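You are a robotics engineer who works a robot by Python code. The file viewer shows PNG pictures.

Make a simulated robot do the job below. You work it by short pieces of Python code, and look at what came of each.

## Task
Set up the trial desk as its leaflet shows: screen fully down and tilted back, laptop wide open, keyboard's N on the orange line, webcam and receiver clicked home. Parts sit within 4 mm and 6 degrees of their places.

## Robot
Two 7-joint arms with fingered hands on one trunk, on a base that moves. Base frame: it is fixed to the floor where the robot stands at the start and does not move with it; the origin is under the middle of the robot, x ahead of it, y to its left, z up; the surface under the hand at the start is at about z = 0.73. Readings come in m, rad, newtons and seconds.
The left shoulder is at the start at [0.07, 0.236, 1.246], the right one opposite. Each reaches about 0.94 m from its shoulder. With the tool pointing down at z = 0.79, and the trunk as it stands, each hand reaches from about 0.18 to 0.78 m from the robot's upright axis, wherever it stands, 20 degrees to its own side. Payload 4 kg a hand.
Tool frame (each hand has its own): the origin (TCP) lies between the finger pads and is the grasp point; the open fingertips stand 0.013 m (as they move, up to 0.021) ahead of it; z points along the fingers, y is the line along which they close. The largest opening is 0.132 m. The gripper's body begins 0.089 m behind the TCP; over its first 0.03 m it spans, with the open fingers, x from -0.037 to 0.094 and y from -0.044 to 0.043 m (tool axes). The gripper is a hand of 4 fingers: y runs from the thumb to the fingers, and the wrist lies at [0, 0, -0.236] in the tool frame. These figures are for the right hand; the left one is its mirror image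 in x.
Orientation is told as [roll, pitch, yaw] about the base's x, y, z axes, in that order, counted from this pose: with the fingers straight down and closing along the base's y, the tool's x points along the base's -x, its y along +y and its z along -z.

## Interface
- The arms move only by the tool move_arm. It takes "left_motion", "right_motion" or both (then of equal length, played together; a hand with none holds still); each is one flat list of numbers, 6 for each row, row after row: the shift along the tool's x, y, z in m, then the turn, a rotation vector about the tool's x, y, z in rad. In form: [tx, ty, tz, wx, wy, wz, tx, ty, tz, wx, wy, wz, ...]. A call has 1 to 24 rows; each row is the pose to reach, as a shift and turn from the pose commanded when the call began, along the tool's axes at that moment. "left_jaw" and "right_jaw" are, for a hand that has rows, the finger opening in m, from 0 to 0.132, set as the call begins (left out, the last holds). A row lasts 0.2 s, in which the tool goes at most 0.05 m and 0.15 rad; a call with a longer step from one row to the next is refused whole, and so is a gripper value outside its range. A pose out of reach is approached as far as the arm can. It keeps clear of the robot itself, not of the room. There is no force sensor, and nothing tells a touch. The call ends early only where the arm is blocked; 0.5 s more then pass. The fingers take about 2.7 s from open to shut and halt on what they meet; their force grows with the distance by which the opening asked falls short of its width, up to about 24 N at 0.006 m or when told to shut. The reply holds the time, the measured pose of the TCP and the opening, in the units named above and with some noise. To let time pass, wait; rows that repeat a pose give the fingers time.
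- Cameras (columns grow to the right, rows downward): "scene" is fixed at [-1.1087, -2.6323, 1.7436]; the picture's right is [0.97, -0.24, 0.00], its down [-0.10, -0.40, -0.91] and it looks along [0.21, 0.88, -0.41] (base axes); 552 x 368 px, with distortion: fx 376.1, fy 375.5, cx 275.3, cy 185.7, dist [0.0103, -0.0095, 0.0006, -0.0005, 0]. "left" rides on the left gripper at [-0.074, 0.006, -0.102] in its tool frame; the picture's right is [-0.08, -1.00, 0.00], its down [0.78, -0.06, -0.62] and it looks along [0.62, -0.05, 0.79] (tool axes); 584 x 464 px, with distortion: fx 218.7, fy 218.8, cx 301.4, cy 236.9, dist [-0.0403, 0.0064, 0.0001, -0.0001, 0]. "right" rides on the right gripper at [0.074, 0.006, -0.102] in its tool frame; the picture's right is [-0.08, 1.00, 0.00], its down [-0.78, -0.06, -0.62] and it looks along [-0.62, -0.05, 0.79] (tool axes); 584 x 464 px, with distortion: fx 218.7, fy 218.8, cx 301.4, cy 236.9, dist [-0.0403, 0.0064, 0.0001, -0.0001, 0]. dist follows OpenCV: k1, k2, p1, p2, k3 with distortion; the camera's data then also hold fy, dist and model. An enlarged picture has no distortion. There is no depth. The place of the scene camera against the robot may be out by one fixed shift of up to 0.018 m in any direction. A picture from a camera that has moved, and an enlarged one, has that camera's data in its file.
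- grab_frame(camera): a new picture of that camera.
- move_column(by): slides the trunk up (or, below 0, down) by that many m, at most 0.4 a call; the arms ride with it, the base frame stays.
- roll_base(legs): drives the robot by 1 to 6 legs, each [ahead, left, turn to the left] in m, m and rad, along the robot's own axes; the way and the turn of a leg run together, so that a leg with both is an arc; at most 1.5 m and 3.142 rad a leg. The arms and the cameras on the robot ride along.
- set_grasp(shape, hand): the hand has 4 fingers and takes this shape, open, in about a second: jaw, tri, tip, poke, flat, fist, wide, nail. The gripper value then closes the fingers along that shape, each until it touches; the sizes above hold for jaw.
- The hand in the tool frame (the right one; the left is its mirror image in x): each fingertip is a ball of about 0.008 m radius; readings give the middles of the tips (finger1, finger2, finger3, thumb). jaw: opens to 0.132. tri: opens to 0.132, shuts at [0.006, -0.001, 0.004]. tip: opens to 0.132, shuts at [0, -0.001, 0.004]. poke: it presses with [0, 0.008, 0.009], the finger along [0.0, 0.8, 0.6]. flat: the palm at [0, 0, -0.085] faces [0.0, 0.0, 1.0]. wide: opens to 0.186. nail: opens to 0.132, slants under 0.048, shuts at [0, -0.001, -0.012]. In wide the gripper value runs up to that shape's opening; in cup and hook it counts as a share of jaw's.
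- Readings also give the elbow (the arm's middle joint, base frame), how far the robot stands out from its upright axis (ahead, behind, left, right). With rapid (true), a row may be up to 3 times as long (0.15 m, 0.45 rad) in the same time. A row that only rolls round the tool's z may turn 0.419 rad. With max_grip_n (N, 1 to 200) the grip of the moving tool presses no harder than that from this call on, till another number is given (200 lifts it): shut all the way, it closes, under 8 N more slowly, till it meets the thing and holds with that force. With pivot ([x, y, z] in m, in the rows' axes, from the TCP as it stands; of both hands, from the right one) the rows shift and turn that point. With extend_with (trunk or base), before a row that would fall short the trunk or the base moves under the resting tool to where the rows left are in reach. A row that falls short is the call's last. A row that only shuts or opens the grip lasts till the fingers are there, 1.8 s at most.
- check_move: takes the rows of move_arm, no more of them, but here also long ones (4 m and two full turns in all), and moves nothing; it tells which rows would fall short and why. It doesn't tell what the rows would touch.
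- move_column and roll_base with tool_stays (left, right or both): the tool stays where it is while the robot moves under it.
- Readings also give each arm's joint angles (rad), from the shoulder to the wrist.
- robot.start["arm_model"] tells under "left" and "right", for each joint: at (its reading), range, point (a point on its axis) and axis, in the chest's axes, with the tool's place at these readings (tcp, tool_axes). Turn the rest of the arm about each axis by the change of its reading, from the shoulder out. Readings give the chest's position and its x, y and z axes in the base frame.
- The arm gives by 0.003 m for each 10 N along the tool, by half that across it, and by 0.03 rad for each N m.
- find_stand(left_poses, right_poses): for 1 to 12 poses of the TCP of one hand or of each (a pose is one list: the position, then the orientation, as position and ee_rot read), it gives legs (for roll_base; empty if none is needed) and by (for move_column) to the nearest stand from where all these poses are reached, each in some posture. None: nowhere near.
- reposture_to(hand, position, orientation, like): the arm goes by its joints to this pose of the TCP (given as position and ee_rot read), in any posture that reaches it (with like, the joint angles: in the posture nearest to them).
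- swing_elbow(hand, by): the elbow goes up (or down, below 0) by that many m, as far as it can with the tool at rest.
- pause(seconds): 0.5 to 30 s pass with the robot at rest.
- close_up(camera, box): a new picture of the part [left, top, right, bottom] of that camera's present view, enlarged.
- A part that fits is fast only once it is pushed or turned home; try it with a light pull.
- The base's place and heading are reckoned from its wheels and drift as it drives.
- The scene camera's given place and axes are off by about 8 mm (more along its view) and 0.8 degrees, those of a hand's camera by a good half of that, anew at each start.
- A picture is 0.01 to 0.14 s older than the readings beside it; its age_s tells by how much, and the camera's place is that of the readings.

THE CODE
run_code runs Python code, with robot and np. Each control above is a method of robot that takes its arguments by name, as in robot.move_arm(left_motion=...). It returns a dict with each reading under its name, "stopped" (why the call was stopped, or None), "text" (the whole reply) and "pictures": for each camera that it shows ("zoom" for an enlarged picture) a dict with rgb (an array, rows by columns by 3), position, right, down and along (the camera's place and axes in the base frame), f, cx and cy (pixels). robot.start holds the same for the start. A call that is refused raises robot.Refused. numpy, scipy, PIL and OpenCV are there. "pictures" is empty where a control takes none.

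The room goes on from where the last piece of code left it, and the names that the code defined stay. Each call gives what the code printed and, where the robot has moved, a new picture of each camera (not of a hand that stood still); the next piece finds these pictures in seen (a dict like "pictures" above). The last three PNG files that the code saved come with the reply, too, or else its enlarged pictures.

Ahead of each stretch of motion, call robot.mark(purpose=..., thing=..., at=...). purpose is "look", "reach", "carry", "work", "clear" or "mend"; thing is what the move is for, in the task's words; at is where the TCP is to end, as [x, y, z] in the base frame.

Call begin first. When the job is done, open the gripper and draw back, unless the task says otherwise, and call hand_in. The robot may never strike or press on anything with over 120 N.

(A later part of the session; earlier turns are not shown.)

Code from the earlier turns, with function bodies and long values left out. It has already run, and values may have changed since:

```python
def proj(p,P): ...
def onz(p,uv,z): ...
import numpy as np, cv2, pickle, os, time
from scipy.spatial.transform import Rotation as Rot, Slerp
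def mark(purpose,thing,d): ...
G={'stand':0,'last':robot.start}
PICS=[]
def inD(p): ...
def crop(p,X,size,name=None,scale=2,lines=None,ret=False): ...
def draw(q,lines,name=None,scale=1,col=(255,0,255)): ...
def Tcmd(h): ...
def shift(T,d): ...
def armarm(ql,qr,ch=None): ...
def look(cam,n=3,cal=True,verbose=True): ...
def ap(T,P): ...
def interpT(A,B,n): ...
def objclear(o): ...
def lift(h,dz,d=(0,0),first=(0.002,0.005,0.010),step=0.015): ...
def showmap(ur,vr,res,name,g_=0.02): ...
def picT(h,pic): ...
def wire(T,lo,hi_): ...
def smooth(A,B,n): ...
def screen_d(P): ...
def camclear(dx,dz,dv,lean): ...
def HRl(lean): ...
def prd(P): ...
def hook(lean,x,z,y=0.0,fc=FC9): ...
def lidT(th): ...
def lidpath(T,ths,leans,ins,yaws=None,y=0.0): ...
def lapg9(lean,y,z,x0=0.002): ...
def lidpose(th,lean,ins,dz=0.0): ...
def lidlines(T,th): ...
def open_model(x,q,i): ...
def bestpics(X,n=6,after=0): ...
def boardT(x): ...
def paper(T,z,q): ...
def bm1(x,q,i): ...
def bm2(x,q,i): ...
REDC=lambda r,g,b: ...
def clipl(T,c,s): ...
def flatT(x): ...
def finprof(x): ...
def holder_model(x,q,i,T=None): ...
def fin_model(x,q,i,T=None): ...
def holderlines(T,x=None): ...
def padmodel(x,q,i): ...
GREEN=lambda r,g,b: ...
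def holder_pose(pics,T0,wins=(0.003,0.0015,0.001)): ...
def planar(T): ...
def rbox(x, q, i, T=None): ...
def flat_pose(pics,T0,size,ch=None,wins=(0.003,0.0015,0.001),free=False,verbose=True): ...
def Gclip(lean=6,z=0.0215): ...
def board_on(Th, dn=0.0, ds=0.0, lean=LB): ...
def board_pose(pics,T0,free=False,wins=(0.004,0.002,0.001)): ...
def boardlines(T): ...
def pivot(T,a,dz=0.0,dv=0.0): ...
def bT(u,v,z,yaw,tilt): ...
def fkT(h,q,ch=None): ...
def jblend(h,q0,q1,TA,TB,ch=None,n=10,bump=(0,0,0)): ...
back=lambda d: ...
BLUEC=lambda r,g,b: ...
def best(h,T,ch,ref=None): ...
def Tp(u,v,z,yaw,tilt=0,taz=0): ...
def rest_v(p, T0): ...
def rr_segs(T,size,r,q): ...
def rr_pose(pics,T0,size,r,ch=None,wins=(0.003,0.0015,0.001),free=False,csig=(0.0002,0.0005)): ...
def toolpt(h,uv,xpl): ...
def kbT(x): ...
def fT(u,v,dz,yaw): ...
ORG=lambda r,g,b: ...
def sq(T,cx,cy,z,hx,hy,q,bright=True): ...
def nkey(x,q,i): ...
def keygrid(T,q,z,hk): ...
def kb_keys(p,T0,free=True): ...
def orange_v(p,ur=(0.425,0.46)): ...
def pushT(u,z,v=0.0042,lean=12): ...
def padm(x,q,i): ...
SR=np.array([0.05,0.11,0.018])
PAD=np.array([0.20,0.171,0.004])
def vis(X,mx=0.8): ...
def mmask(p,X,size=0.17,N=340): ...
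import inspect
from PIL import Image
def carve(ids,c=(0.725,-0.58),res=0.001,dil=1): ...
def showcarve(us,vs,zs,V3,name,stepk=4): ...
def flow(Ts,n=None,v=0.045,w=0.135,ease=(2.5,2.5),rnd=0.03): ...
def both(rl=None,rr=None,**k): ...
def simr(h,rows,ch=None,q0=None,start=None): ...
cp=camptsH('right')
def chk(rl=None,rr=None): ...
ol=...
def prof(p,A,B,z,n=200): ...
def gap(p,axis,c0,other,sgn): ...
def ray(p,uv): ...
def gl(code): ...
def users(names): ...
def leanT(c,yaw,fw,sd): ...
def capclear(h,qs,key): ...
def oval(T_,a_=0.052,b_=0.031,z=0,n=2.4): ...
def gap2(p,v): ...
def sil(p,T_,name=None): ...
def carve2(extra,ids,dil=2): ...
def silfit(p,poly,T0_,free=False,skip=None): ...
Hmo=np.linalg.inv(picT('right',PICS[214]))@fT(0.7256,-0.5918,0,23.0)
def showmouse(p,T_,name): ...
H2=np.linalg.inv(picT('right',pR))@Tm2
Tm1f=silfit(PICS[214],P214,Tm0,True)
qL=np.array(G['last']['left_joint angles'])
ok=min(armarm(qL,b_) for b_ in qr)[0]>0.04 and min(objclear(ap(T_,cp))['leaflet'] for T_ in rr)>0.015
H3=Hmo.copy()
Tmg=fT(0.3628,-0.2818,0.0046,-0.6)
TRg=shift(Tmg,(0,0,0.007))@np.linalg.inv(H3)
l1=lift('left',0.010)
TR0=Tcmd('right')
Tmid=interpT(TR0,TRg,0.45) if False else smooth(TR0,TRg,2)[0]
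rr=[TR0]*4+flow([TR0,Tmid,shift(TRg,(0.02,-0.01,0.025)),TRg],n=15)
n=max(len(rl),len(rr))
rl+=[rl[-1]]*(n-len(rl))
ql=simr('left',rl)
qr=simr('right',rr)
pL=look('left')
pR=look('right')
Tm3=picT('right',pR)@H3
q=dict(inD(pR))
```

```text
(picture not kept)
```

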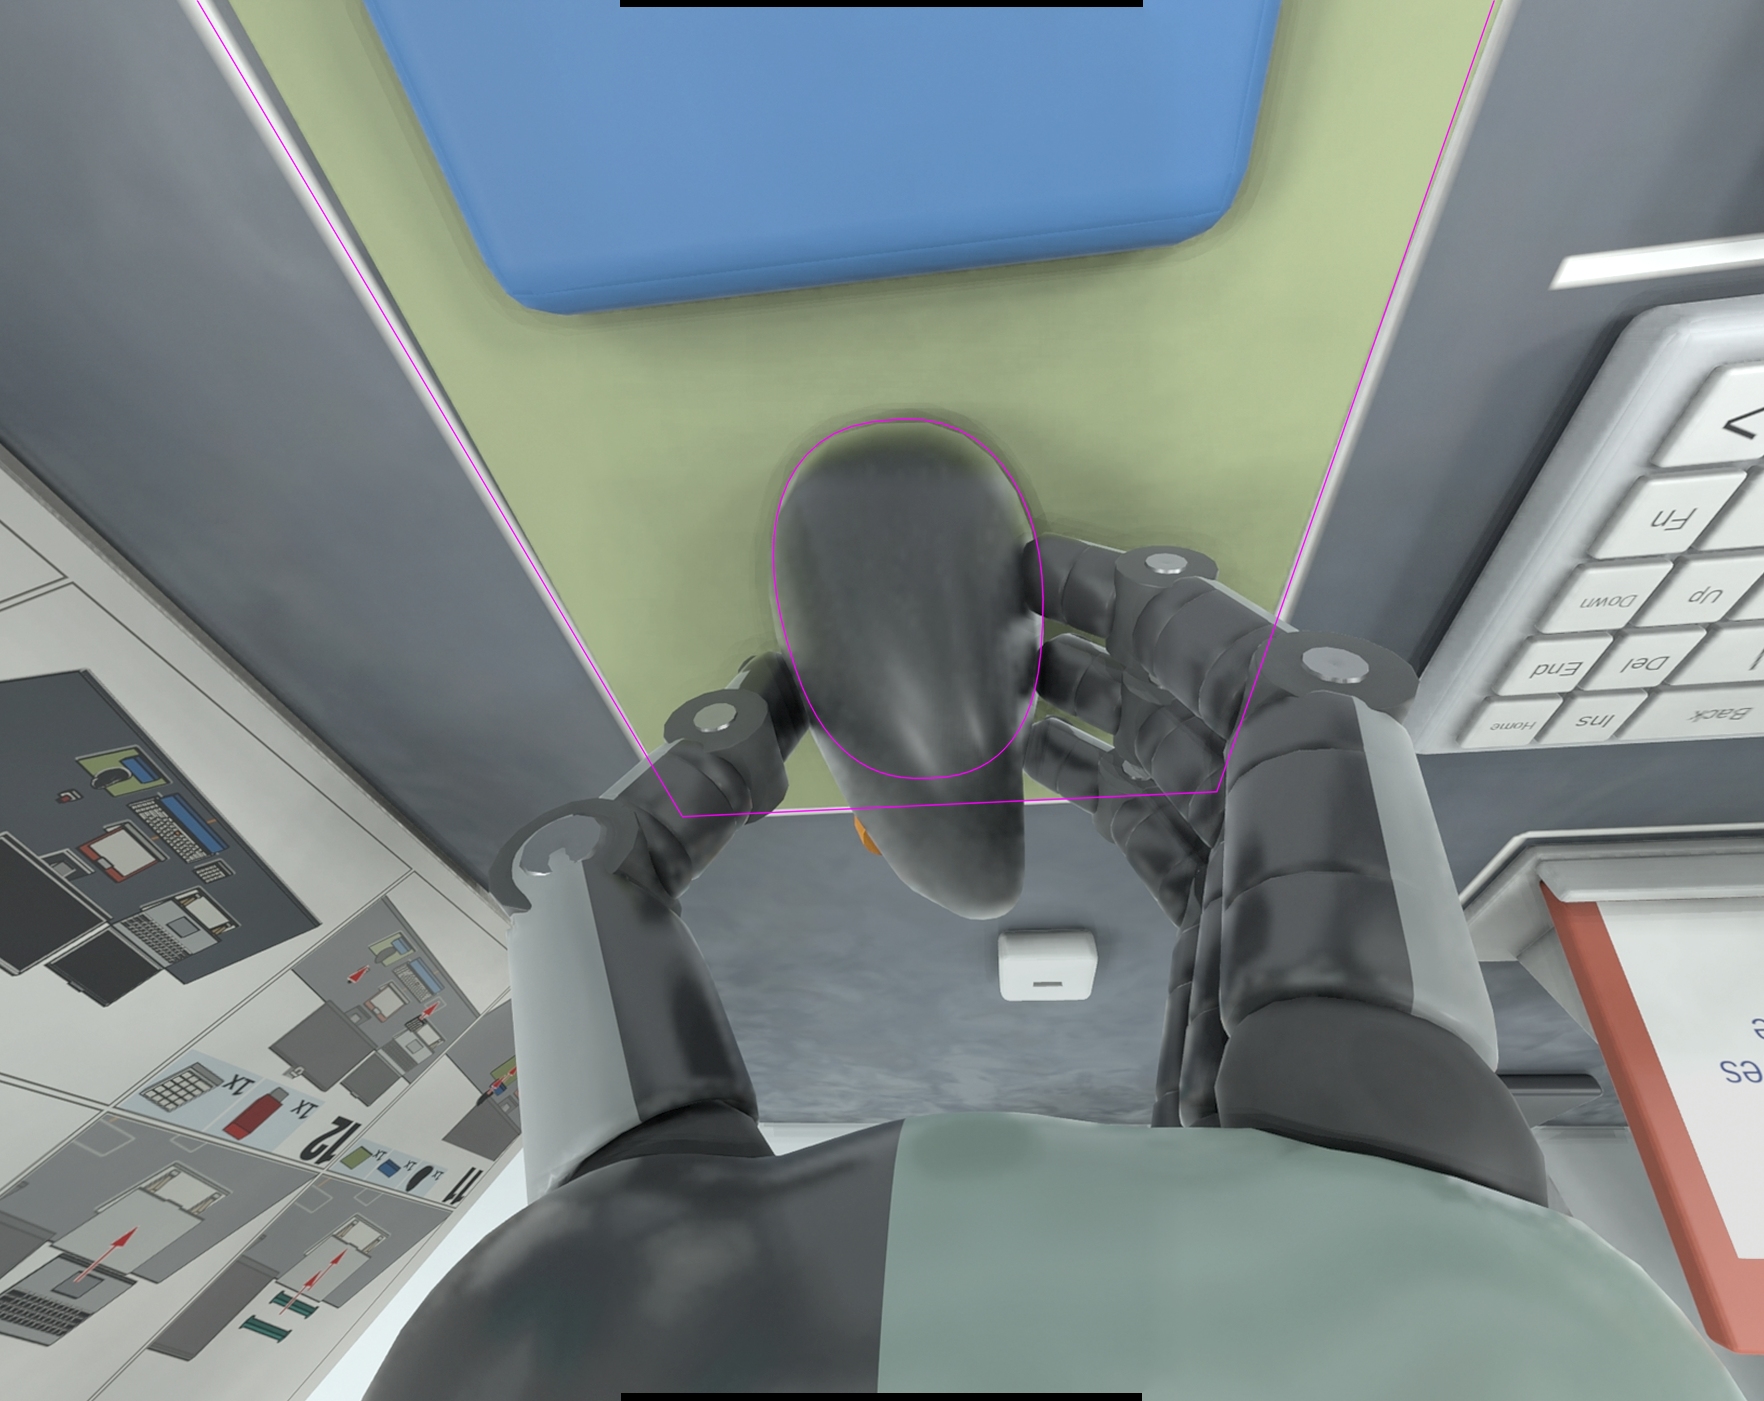

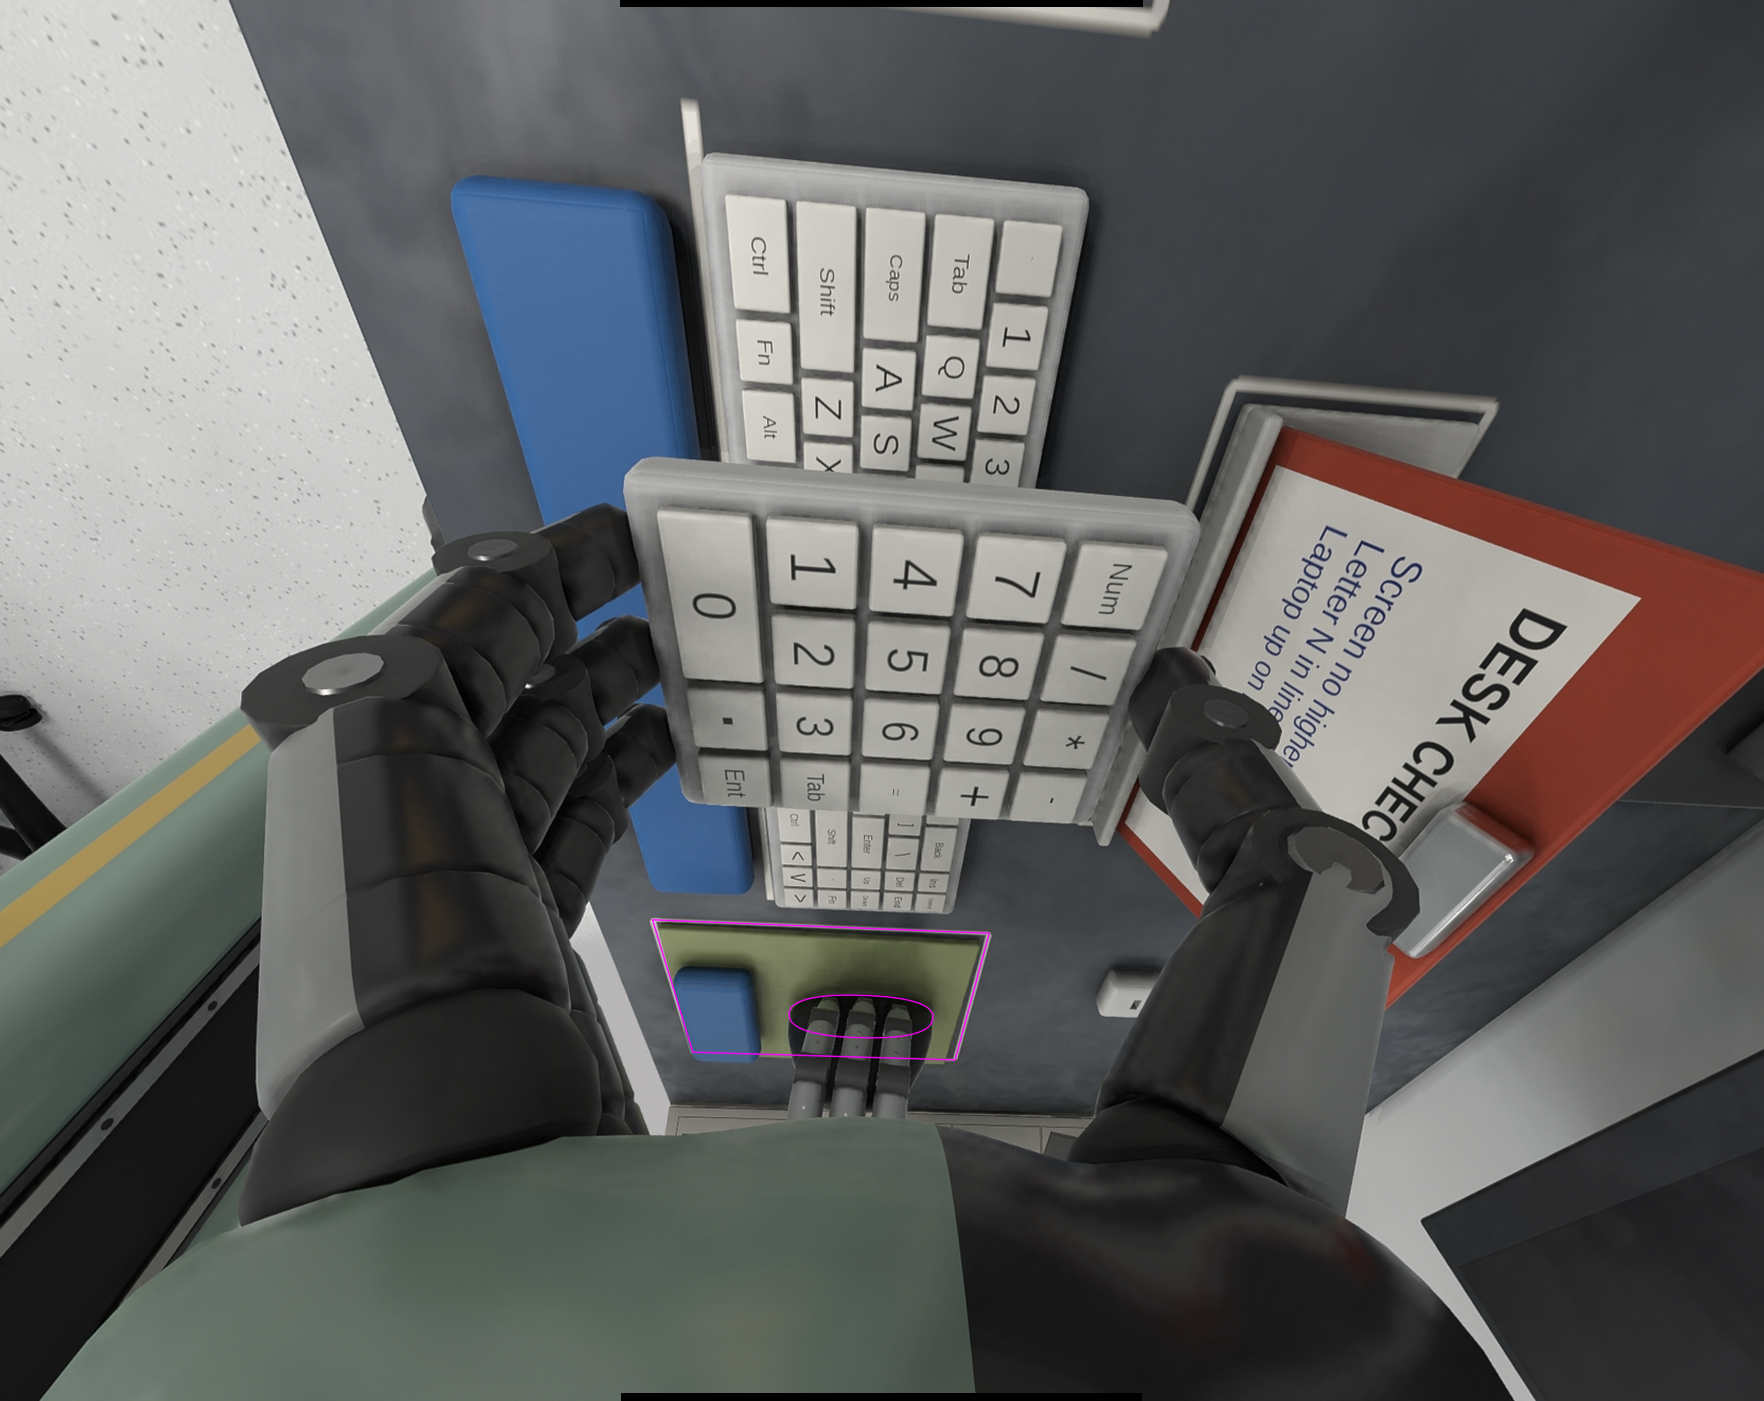

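```python
Ts5=rr_pose([pL,pR],fT(0.2655,-0.281,0.0045,-0.6),SR,0.009,BLUEC)
Tpd4=flat_pose([pL,pR],fT(0.3325,-0.2815,0.001,-1.3),PAD,GREEN)
o=crop(pL,(0.335,-0.28,0.745),0.26,None,1400); o=dict(o); o['rgb']=np.clip((np.asarray(o['rgb'])/255.)**0.6*255,0,255).astype(np.uint8)
im=np.ascontiguousarray(o['rgb'])
for l in [oval(Tm3,0.05,0.03)]+ol+wire(Ts5,[-0.025,-0.055,0.009],[0.025,0.055,0.009]): cv2.polylines(im,[np.round(proj(o,np.array(l))).astype(np.int32)],False,(255,0,255),1)
Image.fromarray(im[350:1100]).save('a.png')
for u in (0.30,0.33): print('left',u,gap(pR,1,-0.1923,u,-1),'| right',gap(pR,1,-0.3716,u,1))
```

```text
pose [ 0.2637 -0.2869  0.735 ] [ 0.   -0.01 -0.57]
  pose [ 0.3322 -0.281   0.7313] [ 0.22 -0.05 -1.19]
left 0.3 line -0.1910 w 2.1 edge(z0) -0.1921 edge(top) -0.1945 | right line -0.3717 w 3.3 edge(z0) -0.3682 edge(top) -0.3652
left 0.33 line -0.1914 w 2.7 edge(z0) -0.1929 edge(top) -0.1952 | right line -0.3717 w 3.1 edge(z0) -0.3689 edge(top) -0.3659
at 572 s; pictures: a.png
```

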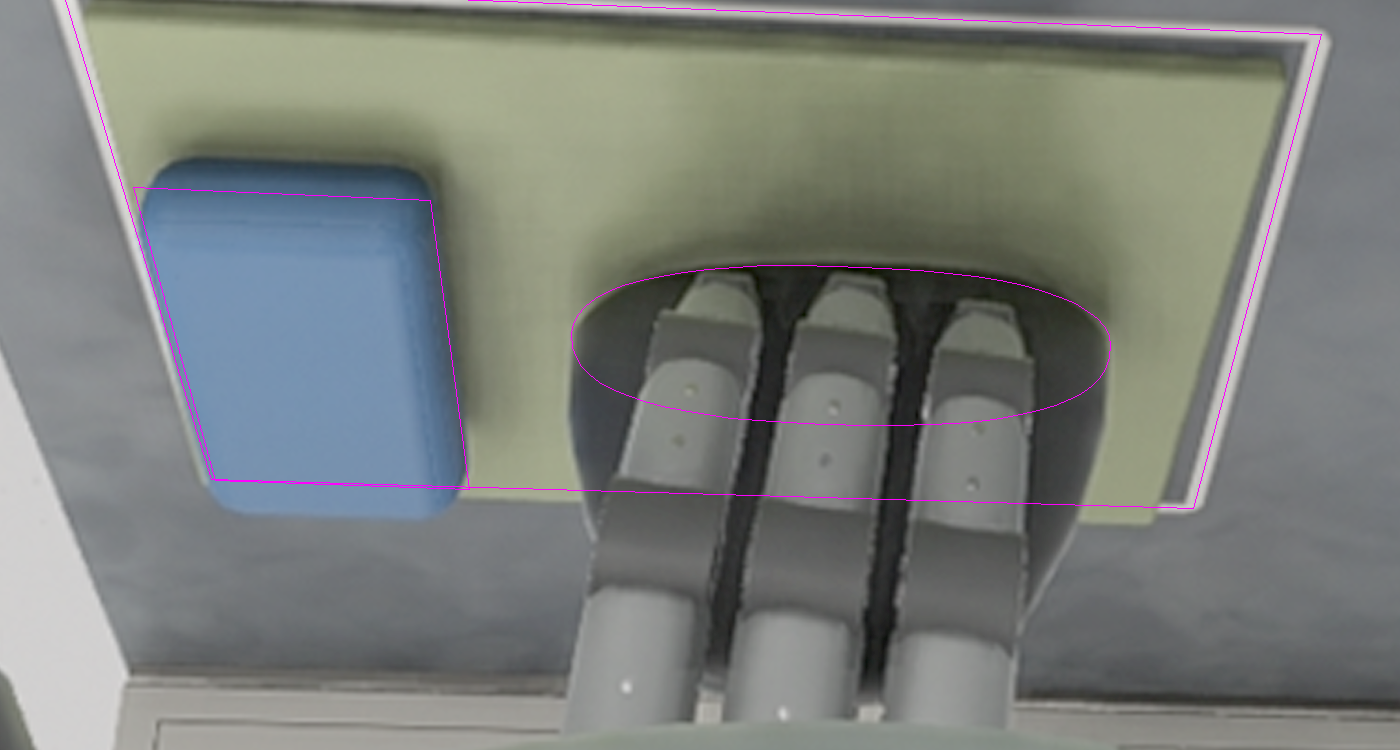

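```python
qR=inD(pR); print(np.round(qR['position'],4))
for pt in ((365,0),(430,150),(487,270),(1280,0),(1262,100),(1247,170),(700,305),(900,278),(1100,252)): print(pt,np.round(onz(qR,pt,0.744),4))
for st in (fT(0.2655,-0.281,0.0045,-0.6),fT(0.264,-0.284,0.0045,-0.6)):
    A_1=rr_pose([pR],st,SR,0.009,BLUEC); A_2=rr_pose([pL],st,SR,0.009,BLUEC)
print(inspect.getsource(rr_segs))
segs=rr_segs(A_1,SR,0.009,qR); print(type(segs),len(segs),segs[0])
```

```text
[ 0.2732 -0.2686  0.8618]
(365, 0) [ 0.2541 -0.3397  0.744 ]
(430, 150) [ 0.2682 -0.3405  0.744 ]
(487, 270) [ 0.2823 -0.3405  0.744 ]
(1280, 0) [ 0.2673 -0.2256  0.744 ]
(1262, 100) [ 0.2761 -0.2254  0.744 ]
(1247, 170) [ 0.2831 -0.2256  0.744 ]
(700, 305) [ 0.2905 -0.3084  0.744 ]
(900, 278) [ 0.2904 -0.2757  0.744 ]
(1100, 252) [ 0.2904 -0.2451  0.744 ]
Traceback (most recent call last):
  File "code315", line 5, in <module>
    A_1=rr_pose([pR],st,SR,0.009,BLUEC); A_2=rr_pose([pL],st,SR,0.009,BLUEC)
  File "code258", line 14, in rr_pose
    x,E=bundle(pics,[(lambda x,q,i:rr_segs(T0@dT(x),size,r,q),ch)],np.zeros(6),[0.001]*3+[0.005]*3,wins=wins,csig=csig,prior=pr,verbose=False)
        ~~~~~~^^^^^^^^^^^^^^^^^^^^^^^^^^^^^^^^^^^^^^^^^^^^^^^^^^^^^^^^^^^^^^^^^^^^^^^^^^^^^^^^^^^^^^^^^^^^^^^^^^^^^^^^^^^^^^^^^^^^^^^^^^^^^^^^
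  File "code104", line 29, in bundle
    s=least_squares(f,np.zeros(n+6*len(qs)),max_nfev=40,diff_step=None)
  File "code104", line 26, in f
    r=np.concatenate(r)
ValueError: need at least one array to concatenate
at 572 s; pictures: none, as the robot has not moved
```

```python
def edge1(p,A,B,z,fn,n=300):
    P,c=prof(p,A,B,z,n); s_=cv2.GaussianBlur(fn(c)[None].astype(np.float32),(0,0),1.5)[0]; lo,hi_=np.median(s_[:30]),np.median(s_[-30:]); k=np.argmax((s_-(lo+hi_)/2)*np.sign(hi_-lo)>0); return P[k]
def wline(p,A,B,z=0.7311):
    P,c=prof(p,A,B,z,300); wv=c[:,2]; m_=wv>wv.max()*0.5+np.median(wv[:40])*0.5; return P[m_].mean(0),m_.sum()*np.linalg.norm(P[1]-P[0])
fb=lambda c:(c[:,2]-c[:,1])/(c.sum(1)+1); 
for u in (0.270,0.275,0.280):
    a_=edge1(pR,[u,-0.35],[u,-0.33],0.7441,fb); b_=edge1(pR,[u,-0.215],[u,-0.235],0.7441,fb)
    ca=np.arctan2(abs(a_[1]-qR['position'][1]),qR['position'][2]-0.7441); cb=np.arctan2(abs(b_[1]-qR['position'][1]),qR['position'][2]-0.7441)
    va=a_[1]+0.009*(1/np.cos(ca)-1); vb=b_[1]-0.009*(1/np.cos(cb)-1); print('rest',u,round(va,4),round(vb,4),'len %.4f centre %.4f'%(vb-va,(va+vb)/2))
for u in (0.275,0.28,0.29,0.31):
    l1_,w1=wline(pR,[u,-0.385],[u,-0.365]); l2_,w2=wline(pR,[u,-0.178],[u,-0.198])
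    e1=edge1(pR,[u,-0.369],[u,-0.355],0.7331,fb); e2=edge1(pR,[u,-0.188],[u,-0.202],0.7331,fb)
    print(u,'lines %.4f %.4f (w %.4f %.4f)'%(l1_[1],l2_[1],w1,w2),'pad %.4f %.4f width %.4f centre %.4f'%(e1[1],e2[1],e2[1]-e1[1],(e1[1]+e2[1])/2))
showmap((0.22,0.45),(-0.39,-0.17),0.00022,'a.png',0.01)
```

```text
rest 0.27 -0.3386 -0.2261 len 0.1125 centre -0.2824
rest 0.275 -0.3387 -0.2262 len 0.1125 centre -0.2824
rest 0.28 -0.3388 -0.2262 len 0.1125 centre -0.2825
0.275 lines -0.3715 -0.1906 (w 0.0031 0.0015) pad -0.3661 -0.1925 width 0.1736 centre -0.2793
0.28 lines -0.3716 -0.1907 (w 0.0031 0.0016) pad -0.3663 -0.1927 width 0.1736 centre -0.2795
0.29 lines -0.3717 -0.1908 (w 0.0033 0.0018) pad -0.3666 -0.1930 width 0.1736 centre -0.2798
0.31 lines -0.3717 -0.1911 (w 0.0032 0.0023) pad -0.3670 -0.1935 width 0.1736 centre -0.2803
at 572 s; pictures: a.png
```

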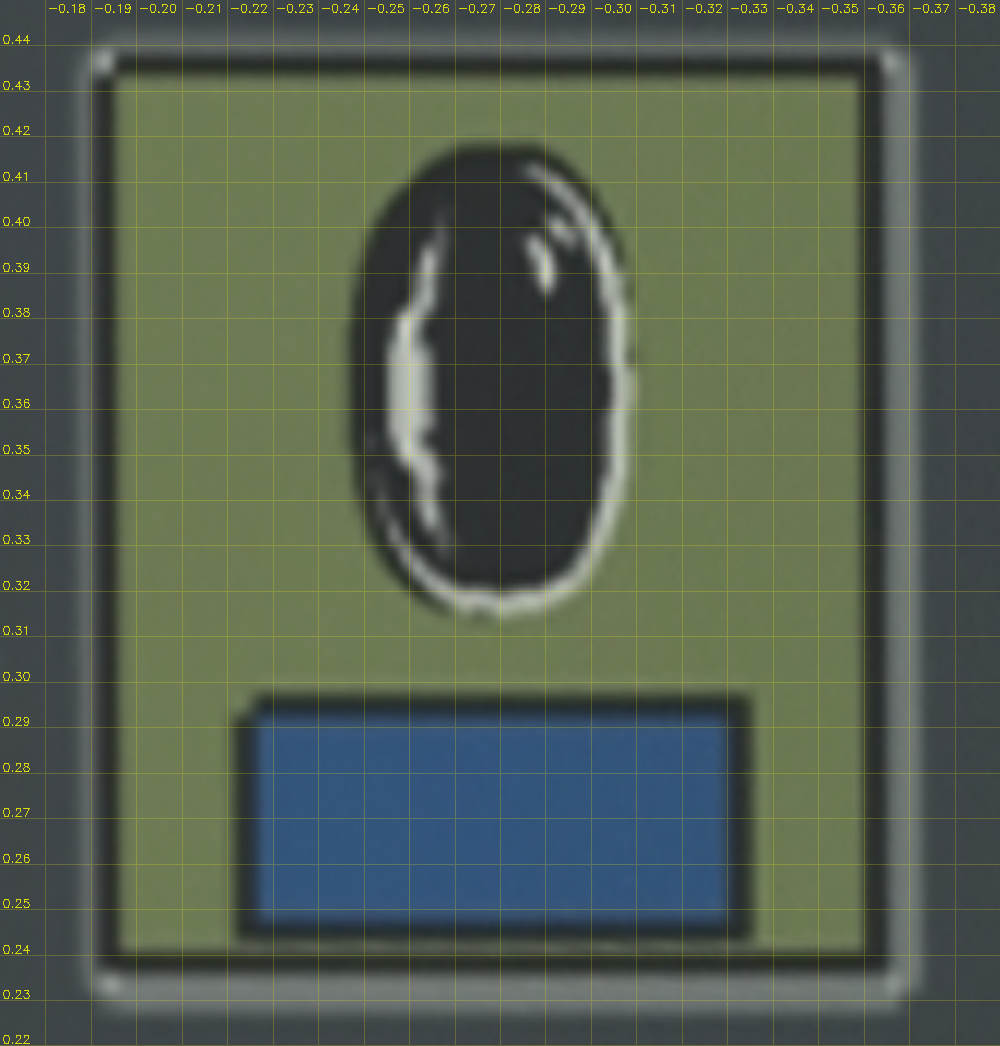

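```python
TR0=Tcmd('right'); d=np.array([0.0012,0.0001,0])
rr=[shift(TR0,d+[0,0,z]) for z in (-0.002,-0.005,-0.0072)]
mark('carry','mouse',rr[-1][:3,3])
r=both(None,rr)
pR=look('right'); pL=look('left')
Tm3=picT('right',pR)@H3; print(np.round(Tm3[:3,3],4),np.round(np.degrees(Rot.from_matrix(Tm3[:3,:3]).as_euler('xyz')),1))
def sidem(T_,name):
    o=dict(crop(pL,(0.335,-0.28,0.745),0.26,None,1400)); im=np.ascontiguousarray(np.clip((np.asarray(o['rgb'])/255.)**0.6*255,0,255).astype(np.uint8))
    for l in [oval(T_,0.05,0.03)]+ol: cv2.polylines(im,[np.round(proj(o,np.array(l))).astype(np.int32)],False,(255,0,255),1)
    Image.fromarray(im[350:1100]).save(name)
sidem(fT(0.3622,-0.2817,0.0045,-0.6),'a.png'); showmouse(pR,picT('right',pR)@H2,'b.png')
```

```text
right t=572.9 desk=[ 0.3627 -0.2755  0.7584] err_mm=[-0.6  0.5  2.7] err_mrad=[-2.  1. -1.] grip=0.0436 j=[ 1.29  0.04 -2.08  1.87 -1.21 -0.51  1.86] elbow=[ 0.44 -0.5   1.18]
pic 221 right n 7 ['holdu0', 'holdv0', 'padv0'] e [-0.7  0.8 -0.1  0.1 -0.5 -0.7] stand [247.1   0.1  10.4] z 0.7311
pic 222 left n 15 ['holdu0', 'holdv1', 'padu1', 'padv1'] e [-0.2  0.  -0.  -0.  -0.5 -0.2] stand [247.1   0.1  10.5] z 0.7311
[ 0.3625 -0.2807  0.7387] [-0.1  0.3 -0.8]
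at 573 s; pictures: scene, right, z.png, a.png, b.png
```

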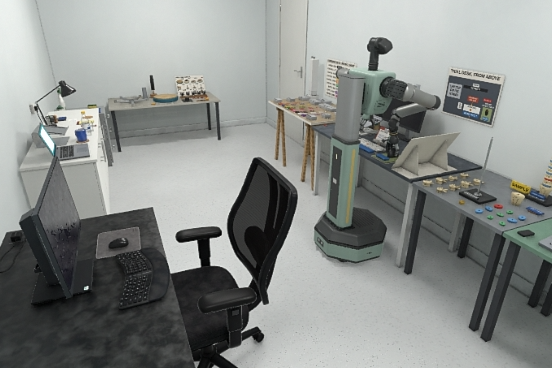

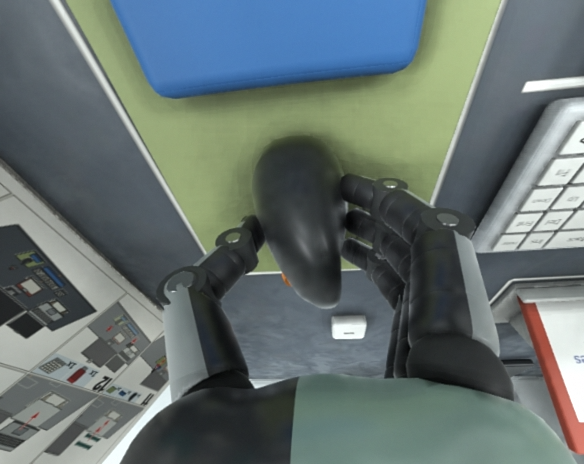

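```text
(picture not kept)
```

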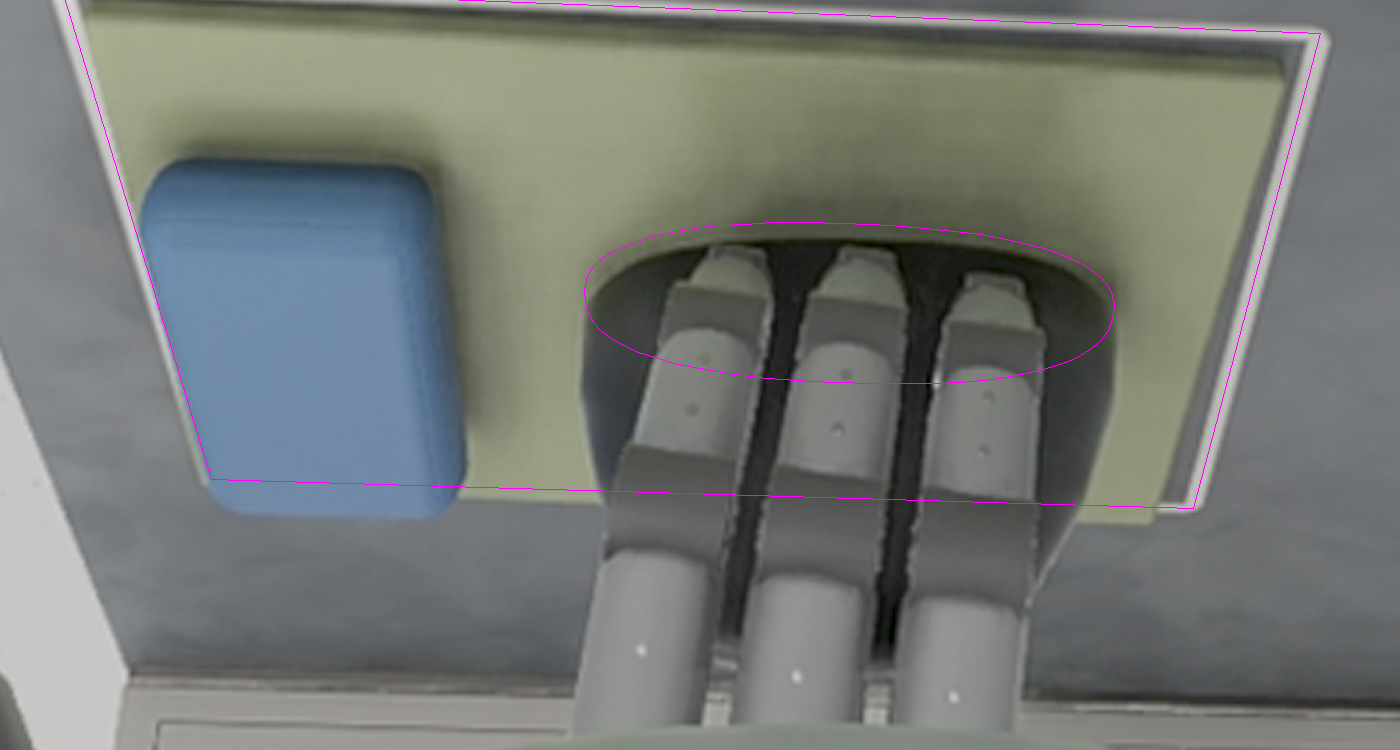

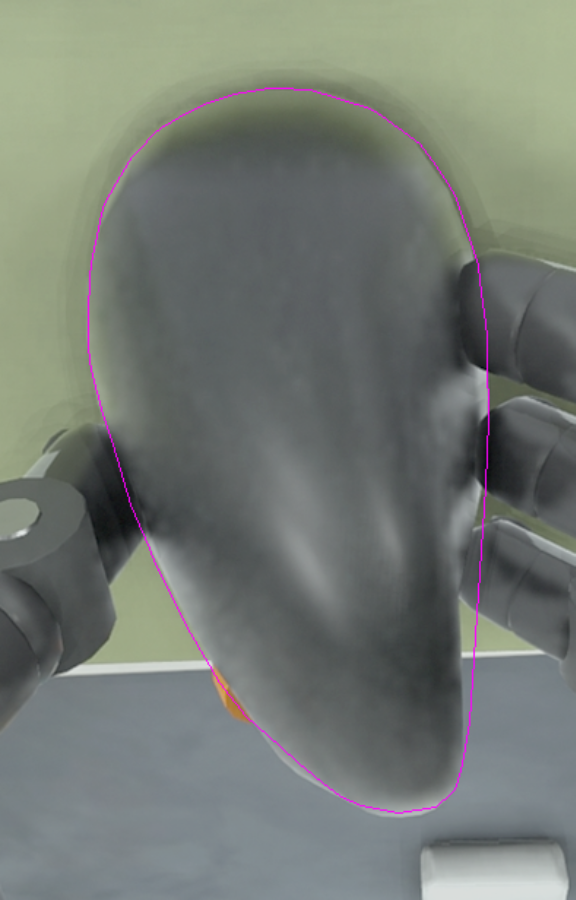

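```python
TR0=Tcmd('right'); TSn=Tp(0.2655,-0.2775,0.7505,0)
r1=[shift(TR0,(0,0,z)) for z in (0.001,0.002,0.002,0.004)]
rr=r1+flow([r1[-1],Tp(0.355,-0.279,0.772,0,3,0),Tp(0.272,-0.281,0.772,0),TSn],n=9,v=0.025,ease=(1.5,2),rnd=0.008)
print([np.round(T_[:3,3],3).tolist() for T_ in rr]); qr=simr('right',rr); chk(None,rr)
```

```text
[[0.363, -0.276, 0.757], [0.363, -0.276, 0.758], [0.363, -0.276, 0.758], [0.363, -0.276, 0.76], [0.36, -0.277, 0.764], [0.349, -0.279, 0.772], [0.333, -0.28, 0.772], [0.316, -0.28, 0.772], [0.299, -0.28, 0.772], [0.283, -0.281, 0.772], [0.27, -0.28, 0.766], [0.267, -0.278, 0.754], [0.265, -0.277, 0.75]]
right rows 13 worst 0.0000 margin 0.21 [ 1.16  0.04 -2.08  1.99 -1.25 -0.58  1.96] elbow [ 0.43 -0.5   1.14]
  clearance {'desk': (0.099, 'cam')}
every row is in reach
right fingertips at the last pose, as now bent (base frame): [[0.297, -0.176, 0.745], [0.318, -0.166, 0.745], [0.341, -0.163, 0.745], [0.334, -0.227, 0.747]]
at 573 s; pictures: scene
```

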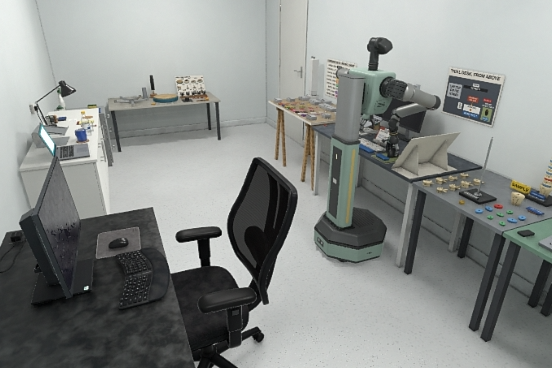

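```python
mark('mend','short rest',TSn[:3,3])
r=both(None,rr,rj=0.132)
pR=look('right'); pL=look('left'); print(np.round(G['last']['right_fingertips'],4))
sidem(fT(0.3622,-0.2817,0.0075,-0.6),'a.png')
q=dict(inD(pR)); q['rgb']=np.clip((pR['rgb']/255.)**0.7*255,0,255).astype(np.uint8)
draw(q,[oval(fT(0.3622,-0.2817,0.0075,-0.6),0.05,0.03)]+ol,'b.png')
```

```text
right t=575.8 desk=[ 0.2654 -0.2777  0.7505] err_mm=[-0.  -0.3  0. ] err_mrad=[ 2. -5.  2.] grip=0.1316 j=[ 1.2   0.02 -2.12  2.01 -1.22 -0.57  1.99] elbow=[ 0.43 -0.49  1.15]
pic 223 right n 10 ['holdu0', 'orange', 'padu0', 'padv0'] e [-0.8  0.8  0.5 -0.5 -0.  -0.6] stand [247.    0.2  10.5] z 0.7311
pic 224 left n 13 ['holdu0', 'holdv1', 'padu1'] e [-0.4 -0.   0.1 -0.  -0.3  0. ] stand [247.    0.2  10.6] z 0.7311
[[ 0.0229  0.0746  0.0053]
 [-0.0006  0.0739  0.0048]
 [-0.0231  0.0739  0.0051]
 [ 0.0001 -0.0757  0.0045]]
at 576 s; pictures: scene, right, z.png, a.png, b.png
```

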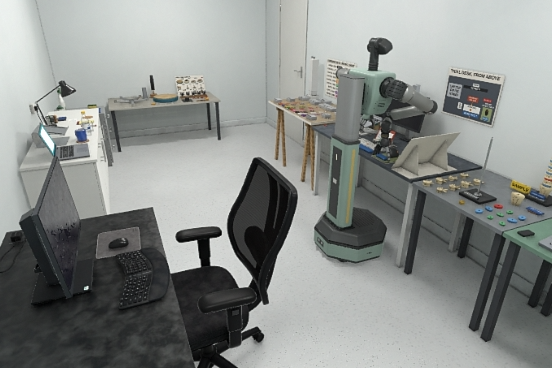

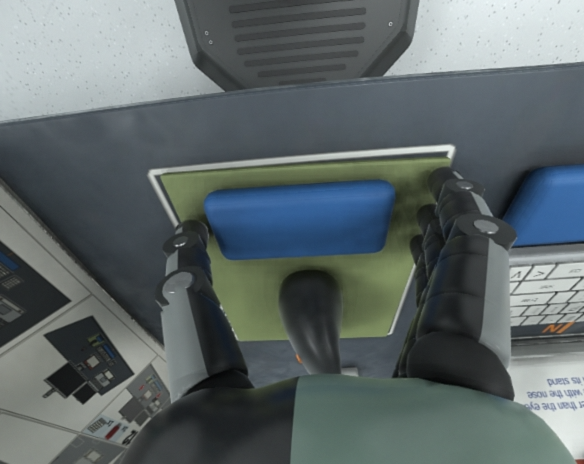

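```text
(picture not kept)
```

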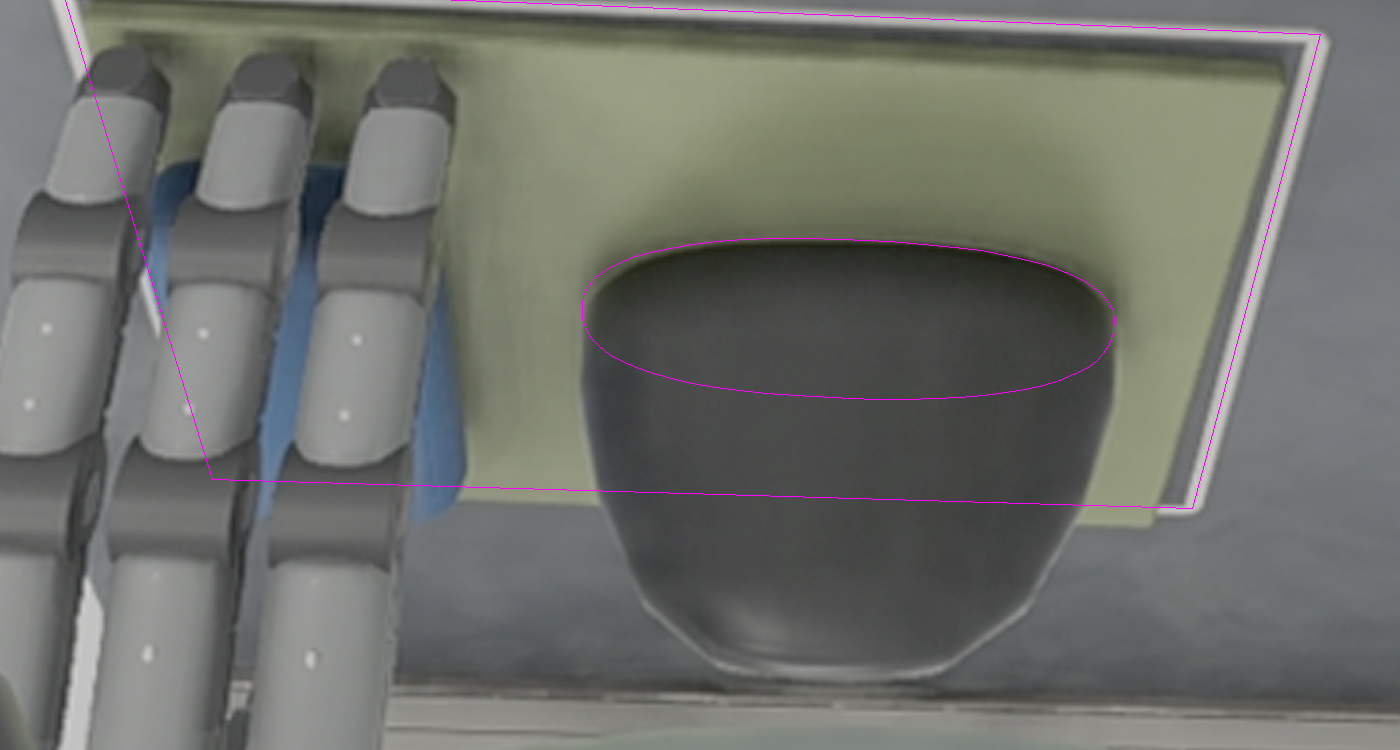

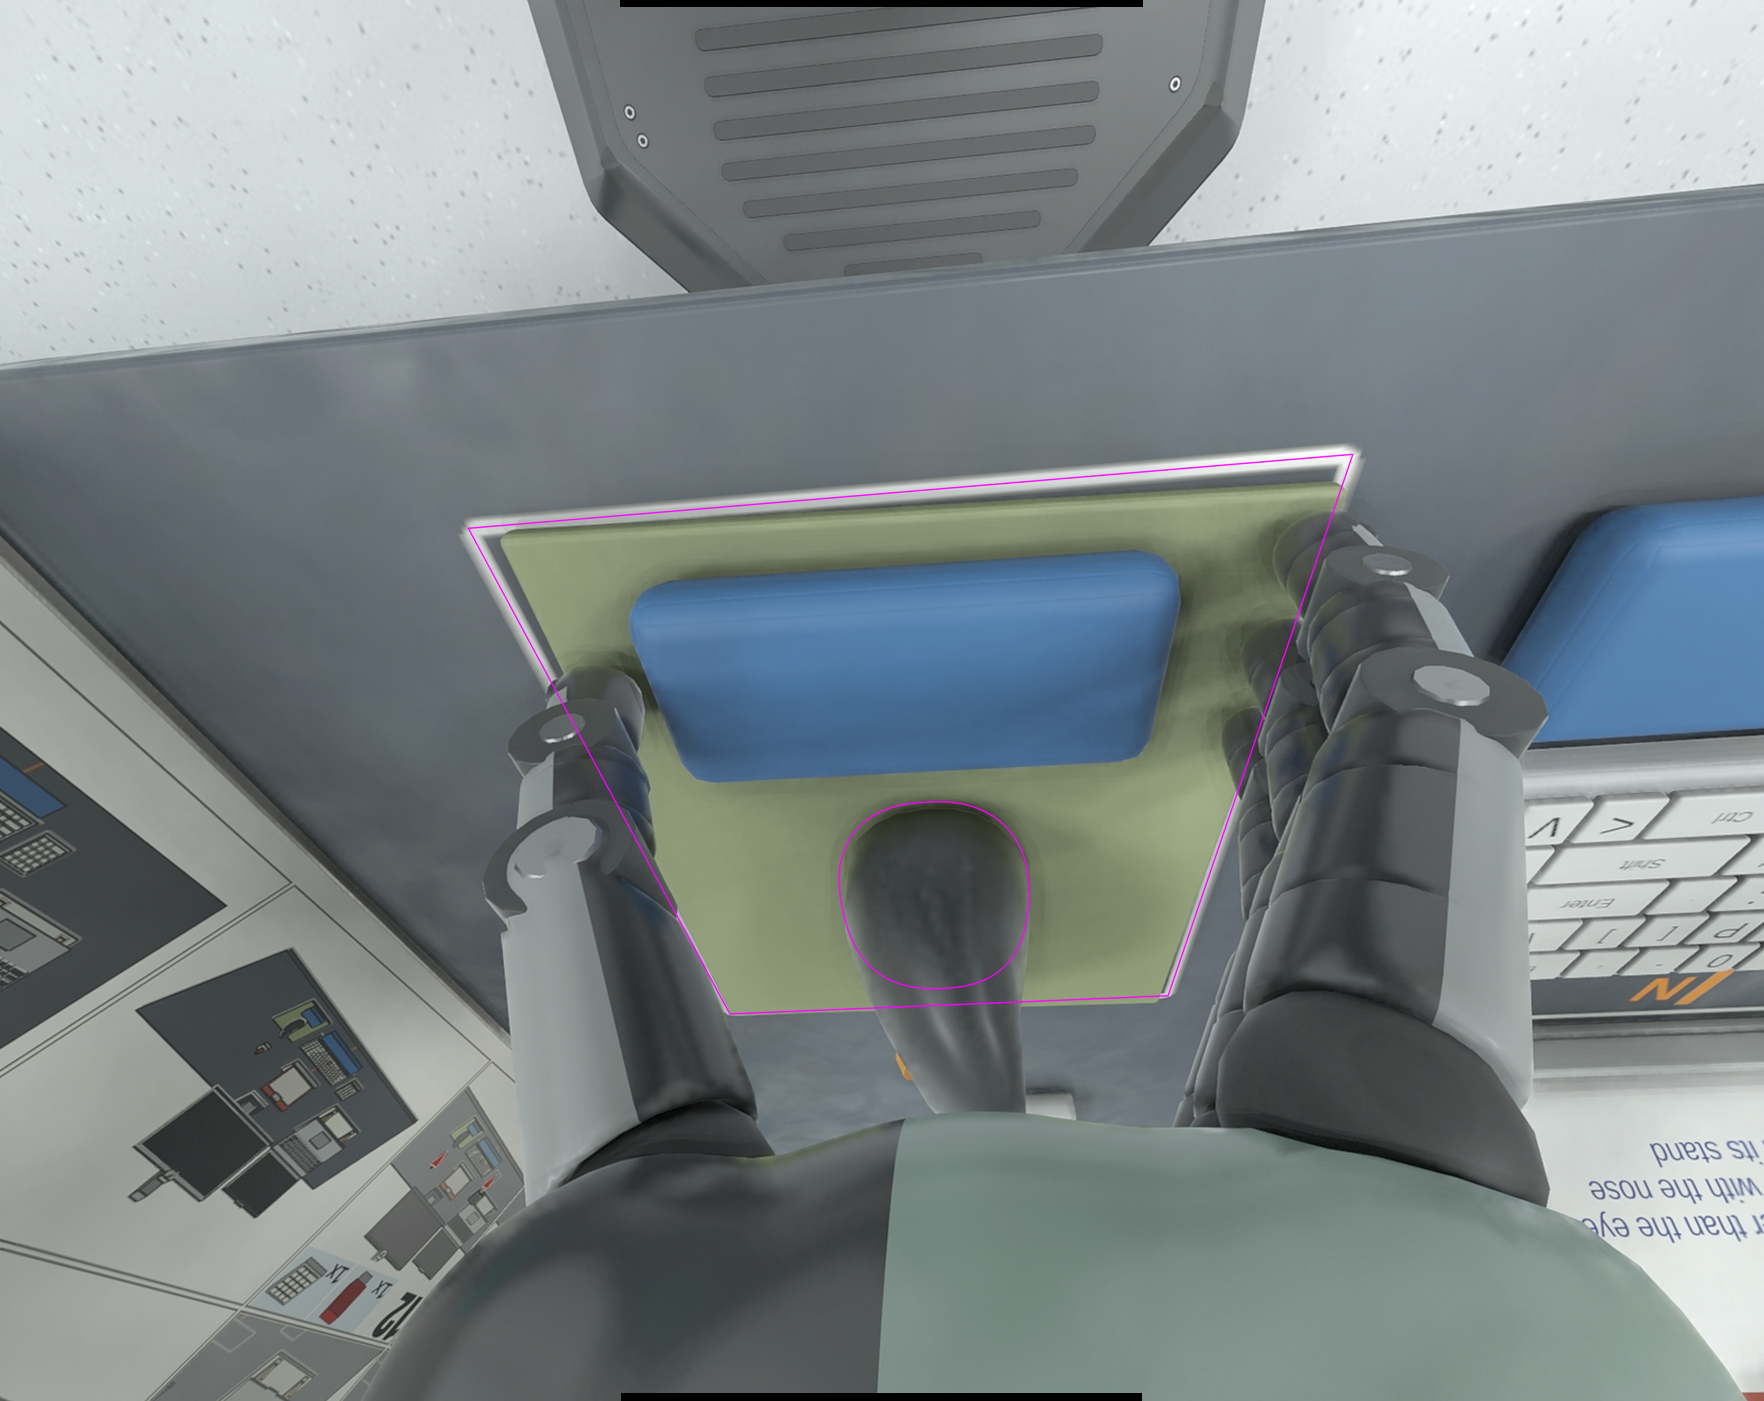

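```python
def restv(p):
    q_=inD(p); out=[]
    for u in (0.257,0.265,0.273):
        b_=edge1(p,[u,-0.218],[u,-0.234],0.7441,fb); out.append(b_[1])
    e=[edge1(p,[0.232,v],[0.25,v],0.7441,fb)[0] for v in (-0.31,-0.28,-0.25)]; e2=[edge1(p,[0.305,v],[0.285,v],0.7441,fb)[0] for v in (-0.31,-0.28,-0.25)]
    pe=[edge1(p,[u,-0.369],[u,-0.355],0.7331,fb)[1] for u in (0.238,0.245)]; ln=[wline(p,[u,-0.385],[u,-0.368])[0][1] for u in (0.238,0.245)]
    print('left end',np.round(out,4),'front',np.round(e,4),'back',np.round(e2,4),'pad right',np.round(pe,4),'line',np.round(ln,4))
restv(pR); SR2=np.array([0.05,0.112,0.018]); rr_pose([pR],fT(0.2654,-0.2826,0.0045,-0.6),SR2,0.009,BLUEC)
TR0=Tcmd('right'); rr=[shift(TR0,(0,y,-0.001)) for y in (0.003,0.0055,0.0072)]
mark('mend','short rest',rr[-1][:3,3])
r=both(None,rr); pR=look('right'); restv(pR); Ts6=rr_pose([pR],fT(0.2654,-0.2808,0.0045,-0.6),SR2,0.009,BLUEC)
crop(pR,(0.28,-0.28,0.74),0.22,'a.png',1200)
```

```text
left end [-0.2256 -0.2257 -0.2259] front [0.2393 0.2397 0.2401] back [0.2947 0.2951 0.2954] pad right [-0.3653 -0.3654] line [-0.3716 -0.3716]
Traceback (most recent call last):
  File "code320", line 9, in <module>
    restv(pR); SR2=np.array([0.05,0.112,0.018]); rr_pose([pR],fT(0.2654,-0.2826,0.0045,-0.6),SR2,0.009,BLUEC)
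                                                 ~~~~~~~^^^^^^^^^^^^^^^^^^^^^^^^^^^^^^^^^^^^^^^^^^^^^^^^^^^^^
  File "code258", line 14, in rr_pose
    x,E=bundle(pics,[(lambda x,q,i:rr_segs(T0@dT(x),size,r,q),ch)],np.zeros(6),[0.001]*3+[0.005]*3,wins=wins,csig=csig,prior=pr,verbose=False)
        ~~~~~~^^^^^^^^^^^^^^^^^^^^^^^^^^^^^^^^^^^^^^^^^^^^^^^^^^^^^^^^^^^^^^^^^^^^^^^^^^^^^^^^^^^^^^^^^^^^^^^^^^^^^^^^^^^^^^^^^^^^^^^^^^^^^^^^
  File "code104", line 29, in bundle
    s=least_squares(f,np.zeros(n+6*len(qs)),max_nfev=40,diff_step=None)
  File "code104", line 26, in f
    r=np.concatenate(r)
ValueError: need at least one array to concatenate
at 576 s; pictures: none, as the robot has not moved
```

```python
TR0=Tcmd('right'); rr=[shift(TR0,(0,y,-0.001)) for y in (0.003,0.0055,0.0072)]
mark('mend','short rest',rr[-1][:3,3])
r=both(None,rr); pR=look('right'); restv(pR)
crop(pR,(0.28,-0.28,0.74),0.22,'a.png',1200)
```

```text
right t=576.5 desk=[ 0.2654 -0.2712  0.7495] err_mm=[ 0.1 -0.8  0. ] err_mrad=[ 2. -3.  2.] grip=0.1316 j=[ 1.19  0.   -2.11  1.99 -1.23 -0.57  1.99] elbow=[ 0.43 -0.49  1.15]
pic 225 right n 10 ['holdu0', 'orange', 'padu0', 'padv0'] e [ 0.7 -0.7 -0.1  0.6  0.4  0.2] stand [247.    0.1  10.5] z 0.7311
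left end [-0.2233 -0.2235 -0.2236] front [0.239  0.2395 0.2399] back [0.2948 0.2952 0.2956] pad right [-0.3654 -0.3656] line [-0.3716 -0.3716]
at 577 s; pictures: scene, right, z.png, a.png
```

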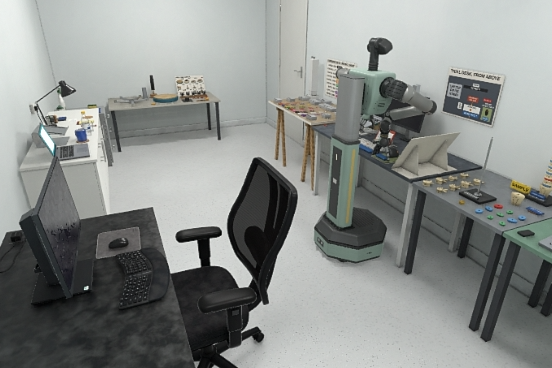

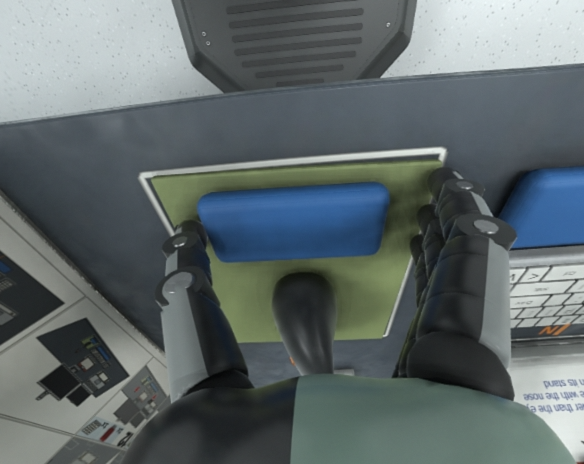

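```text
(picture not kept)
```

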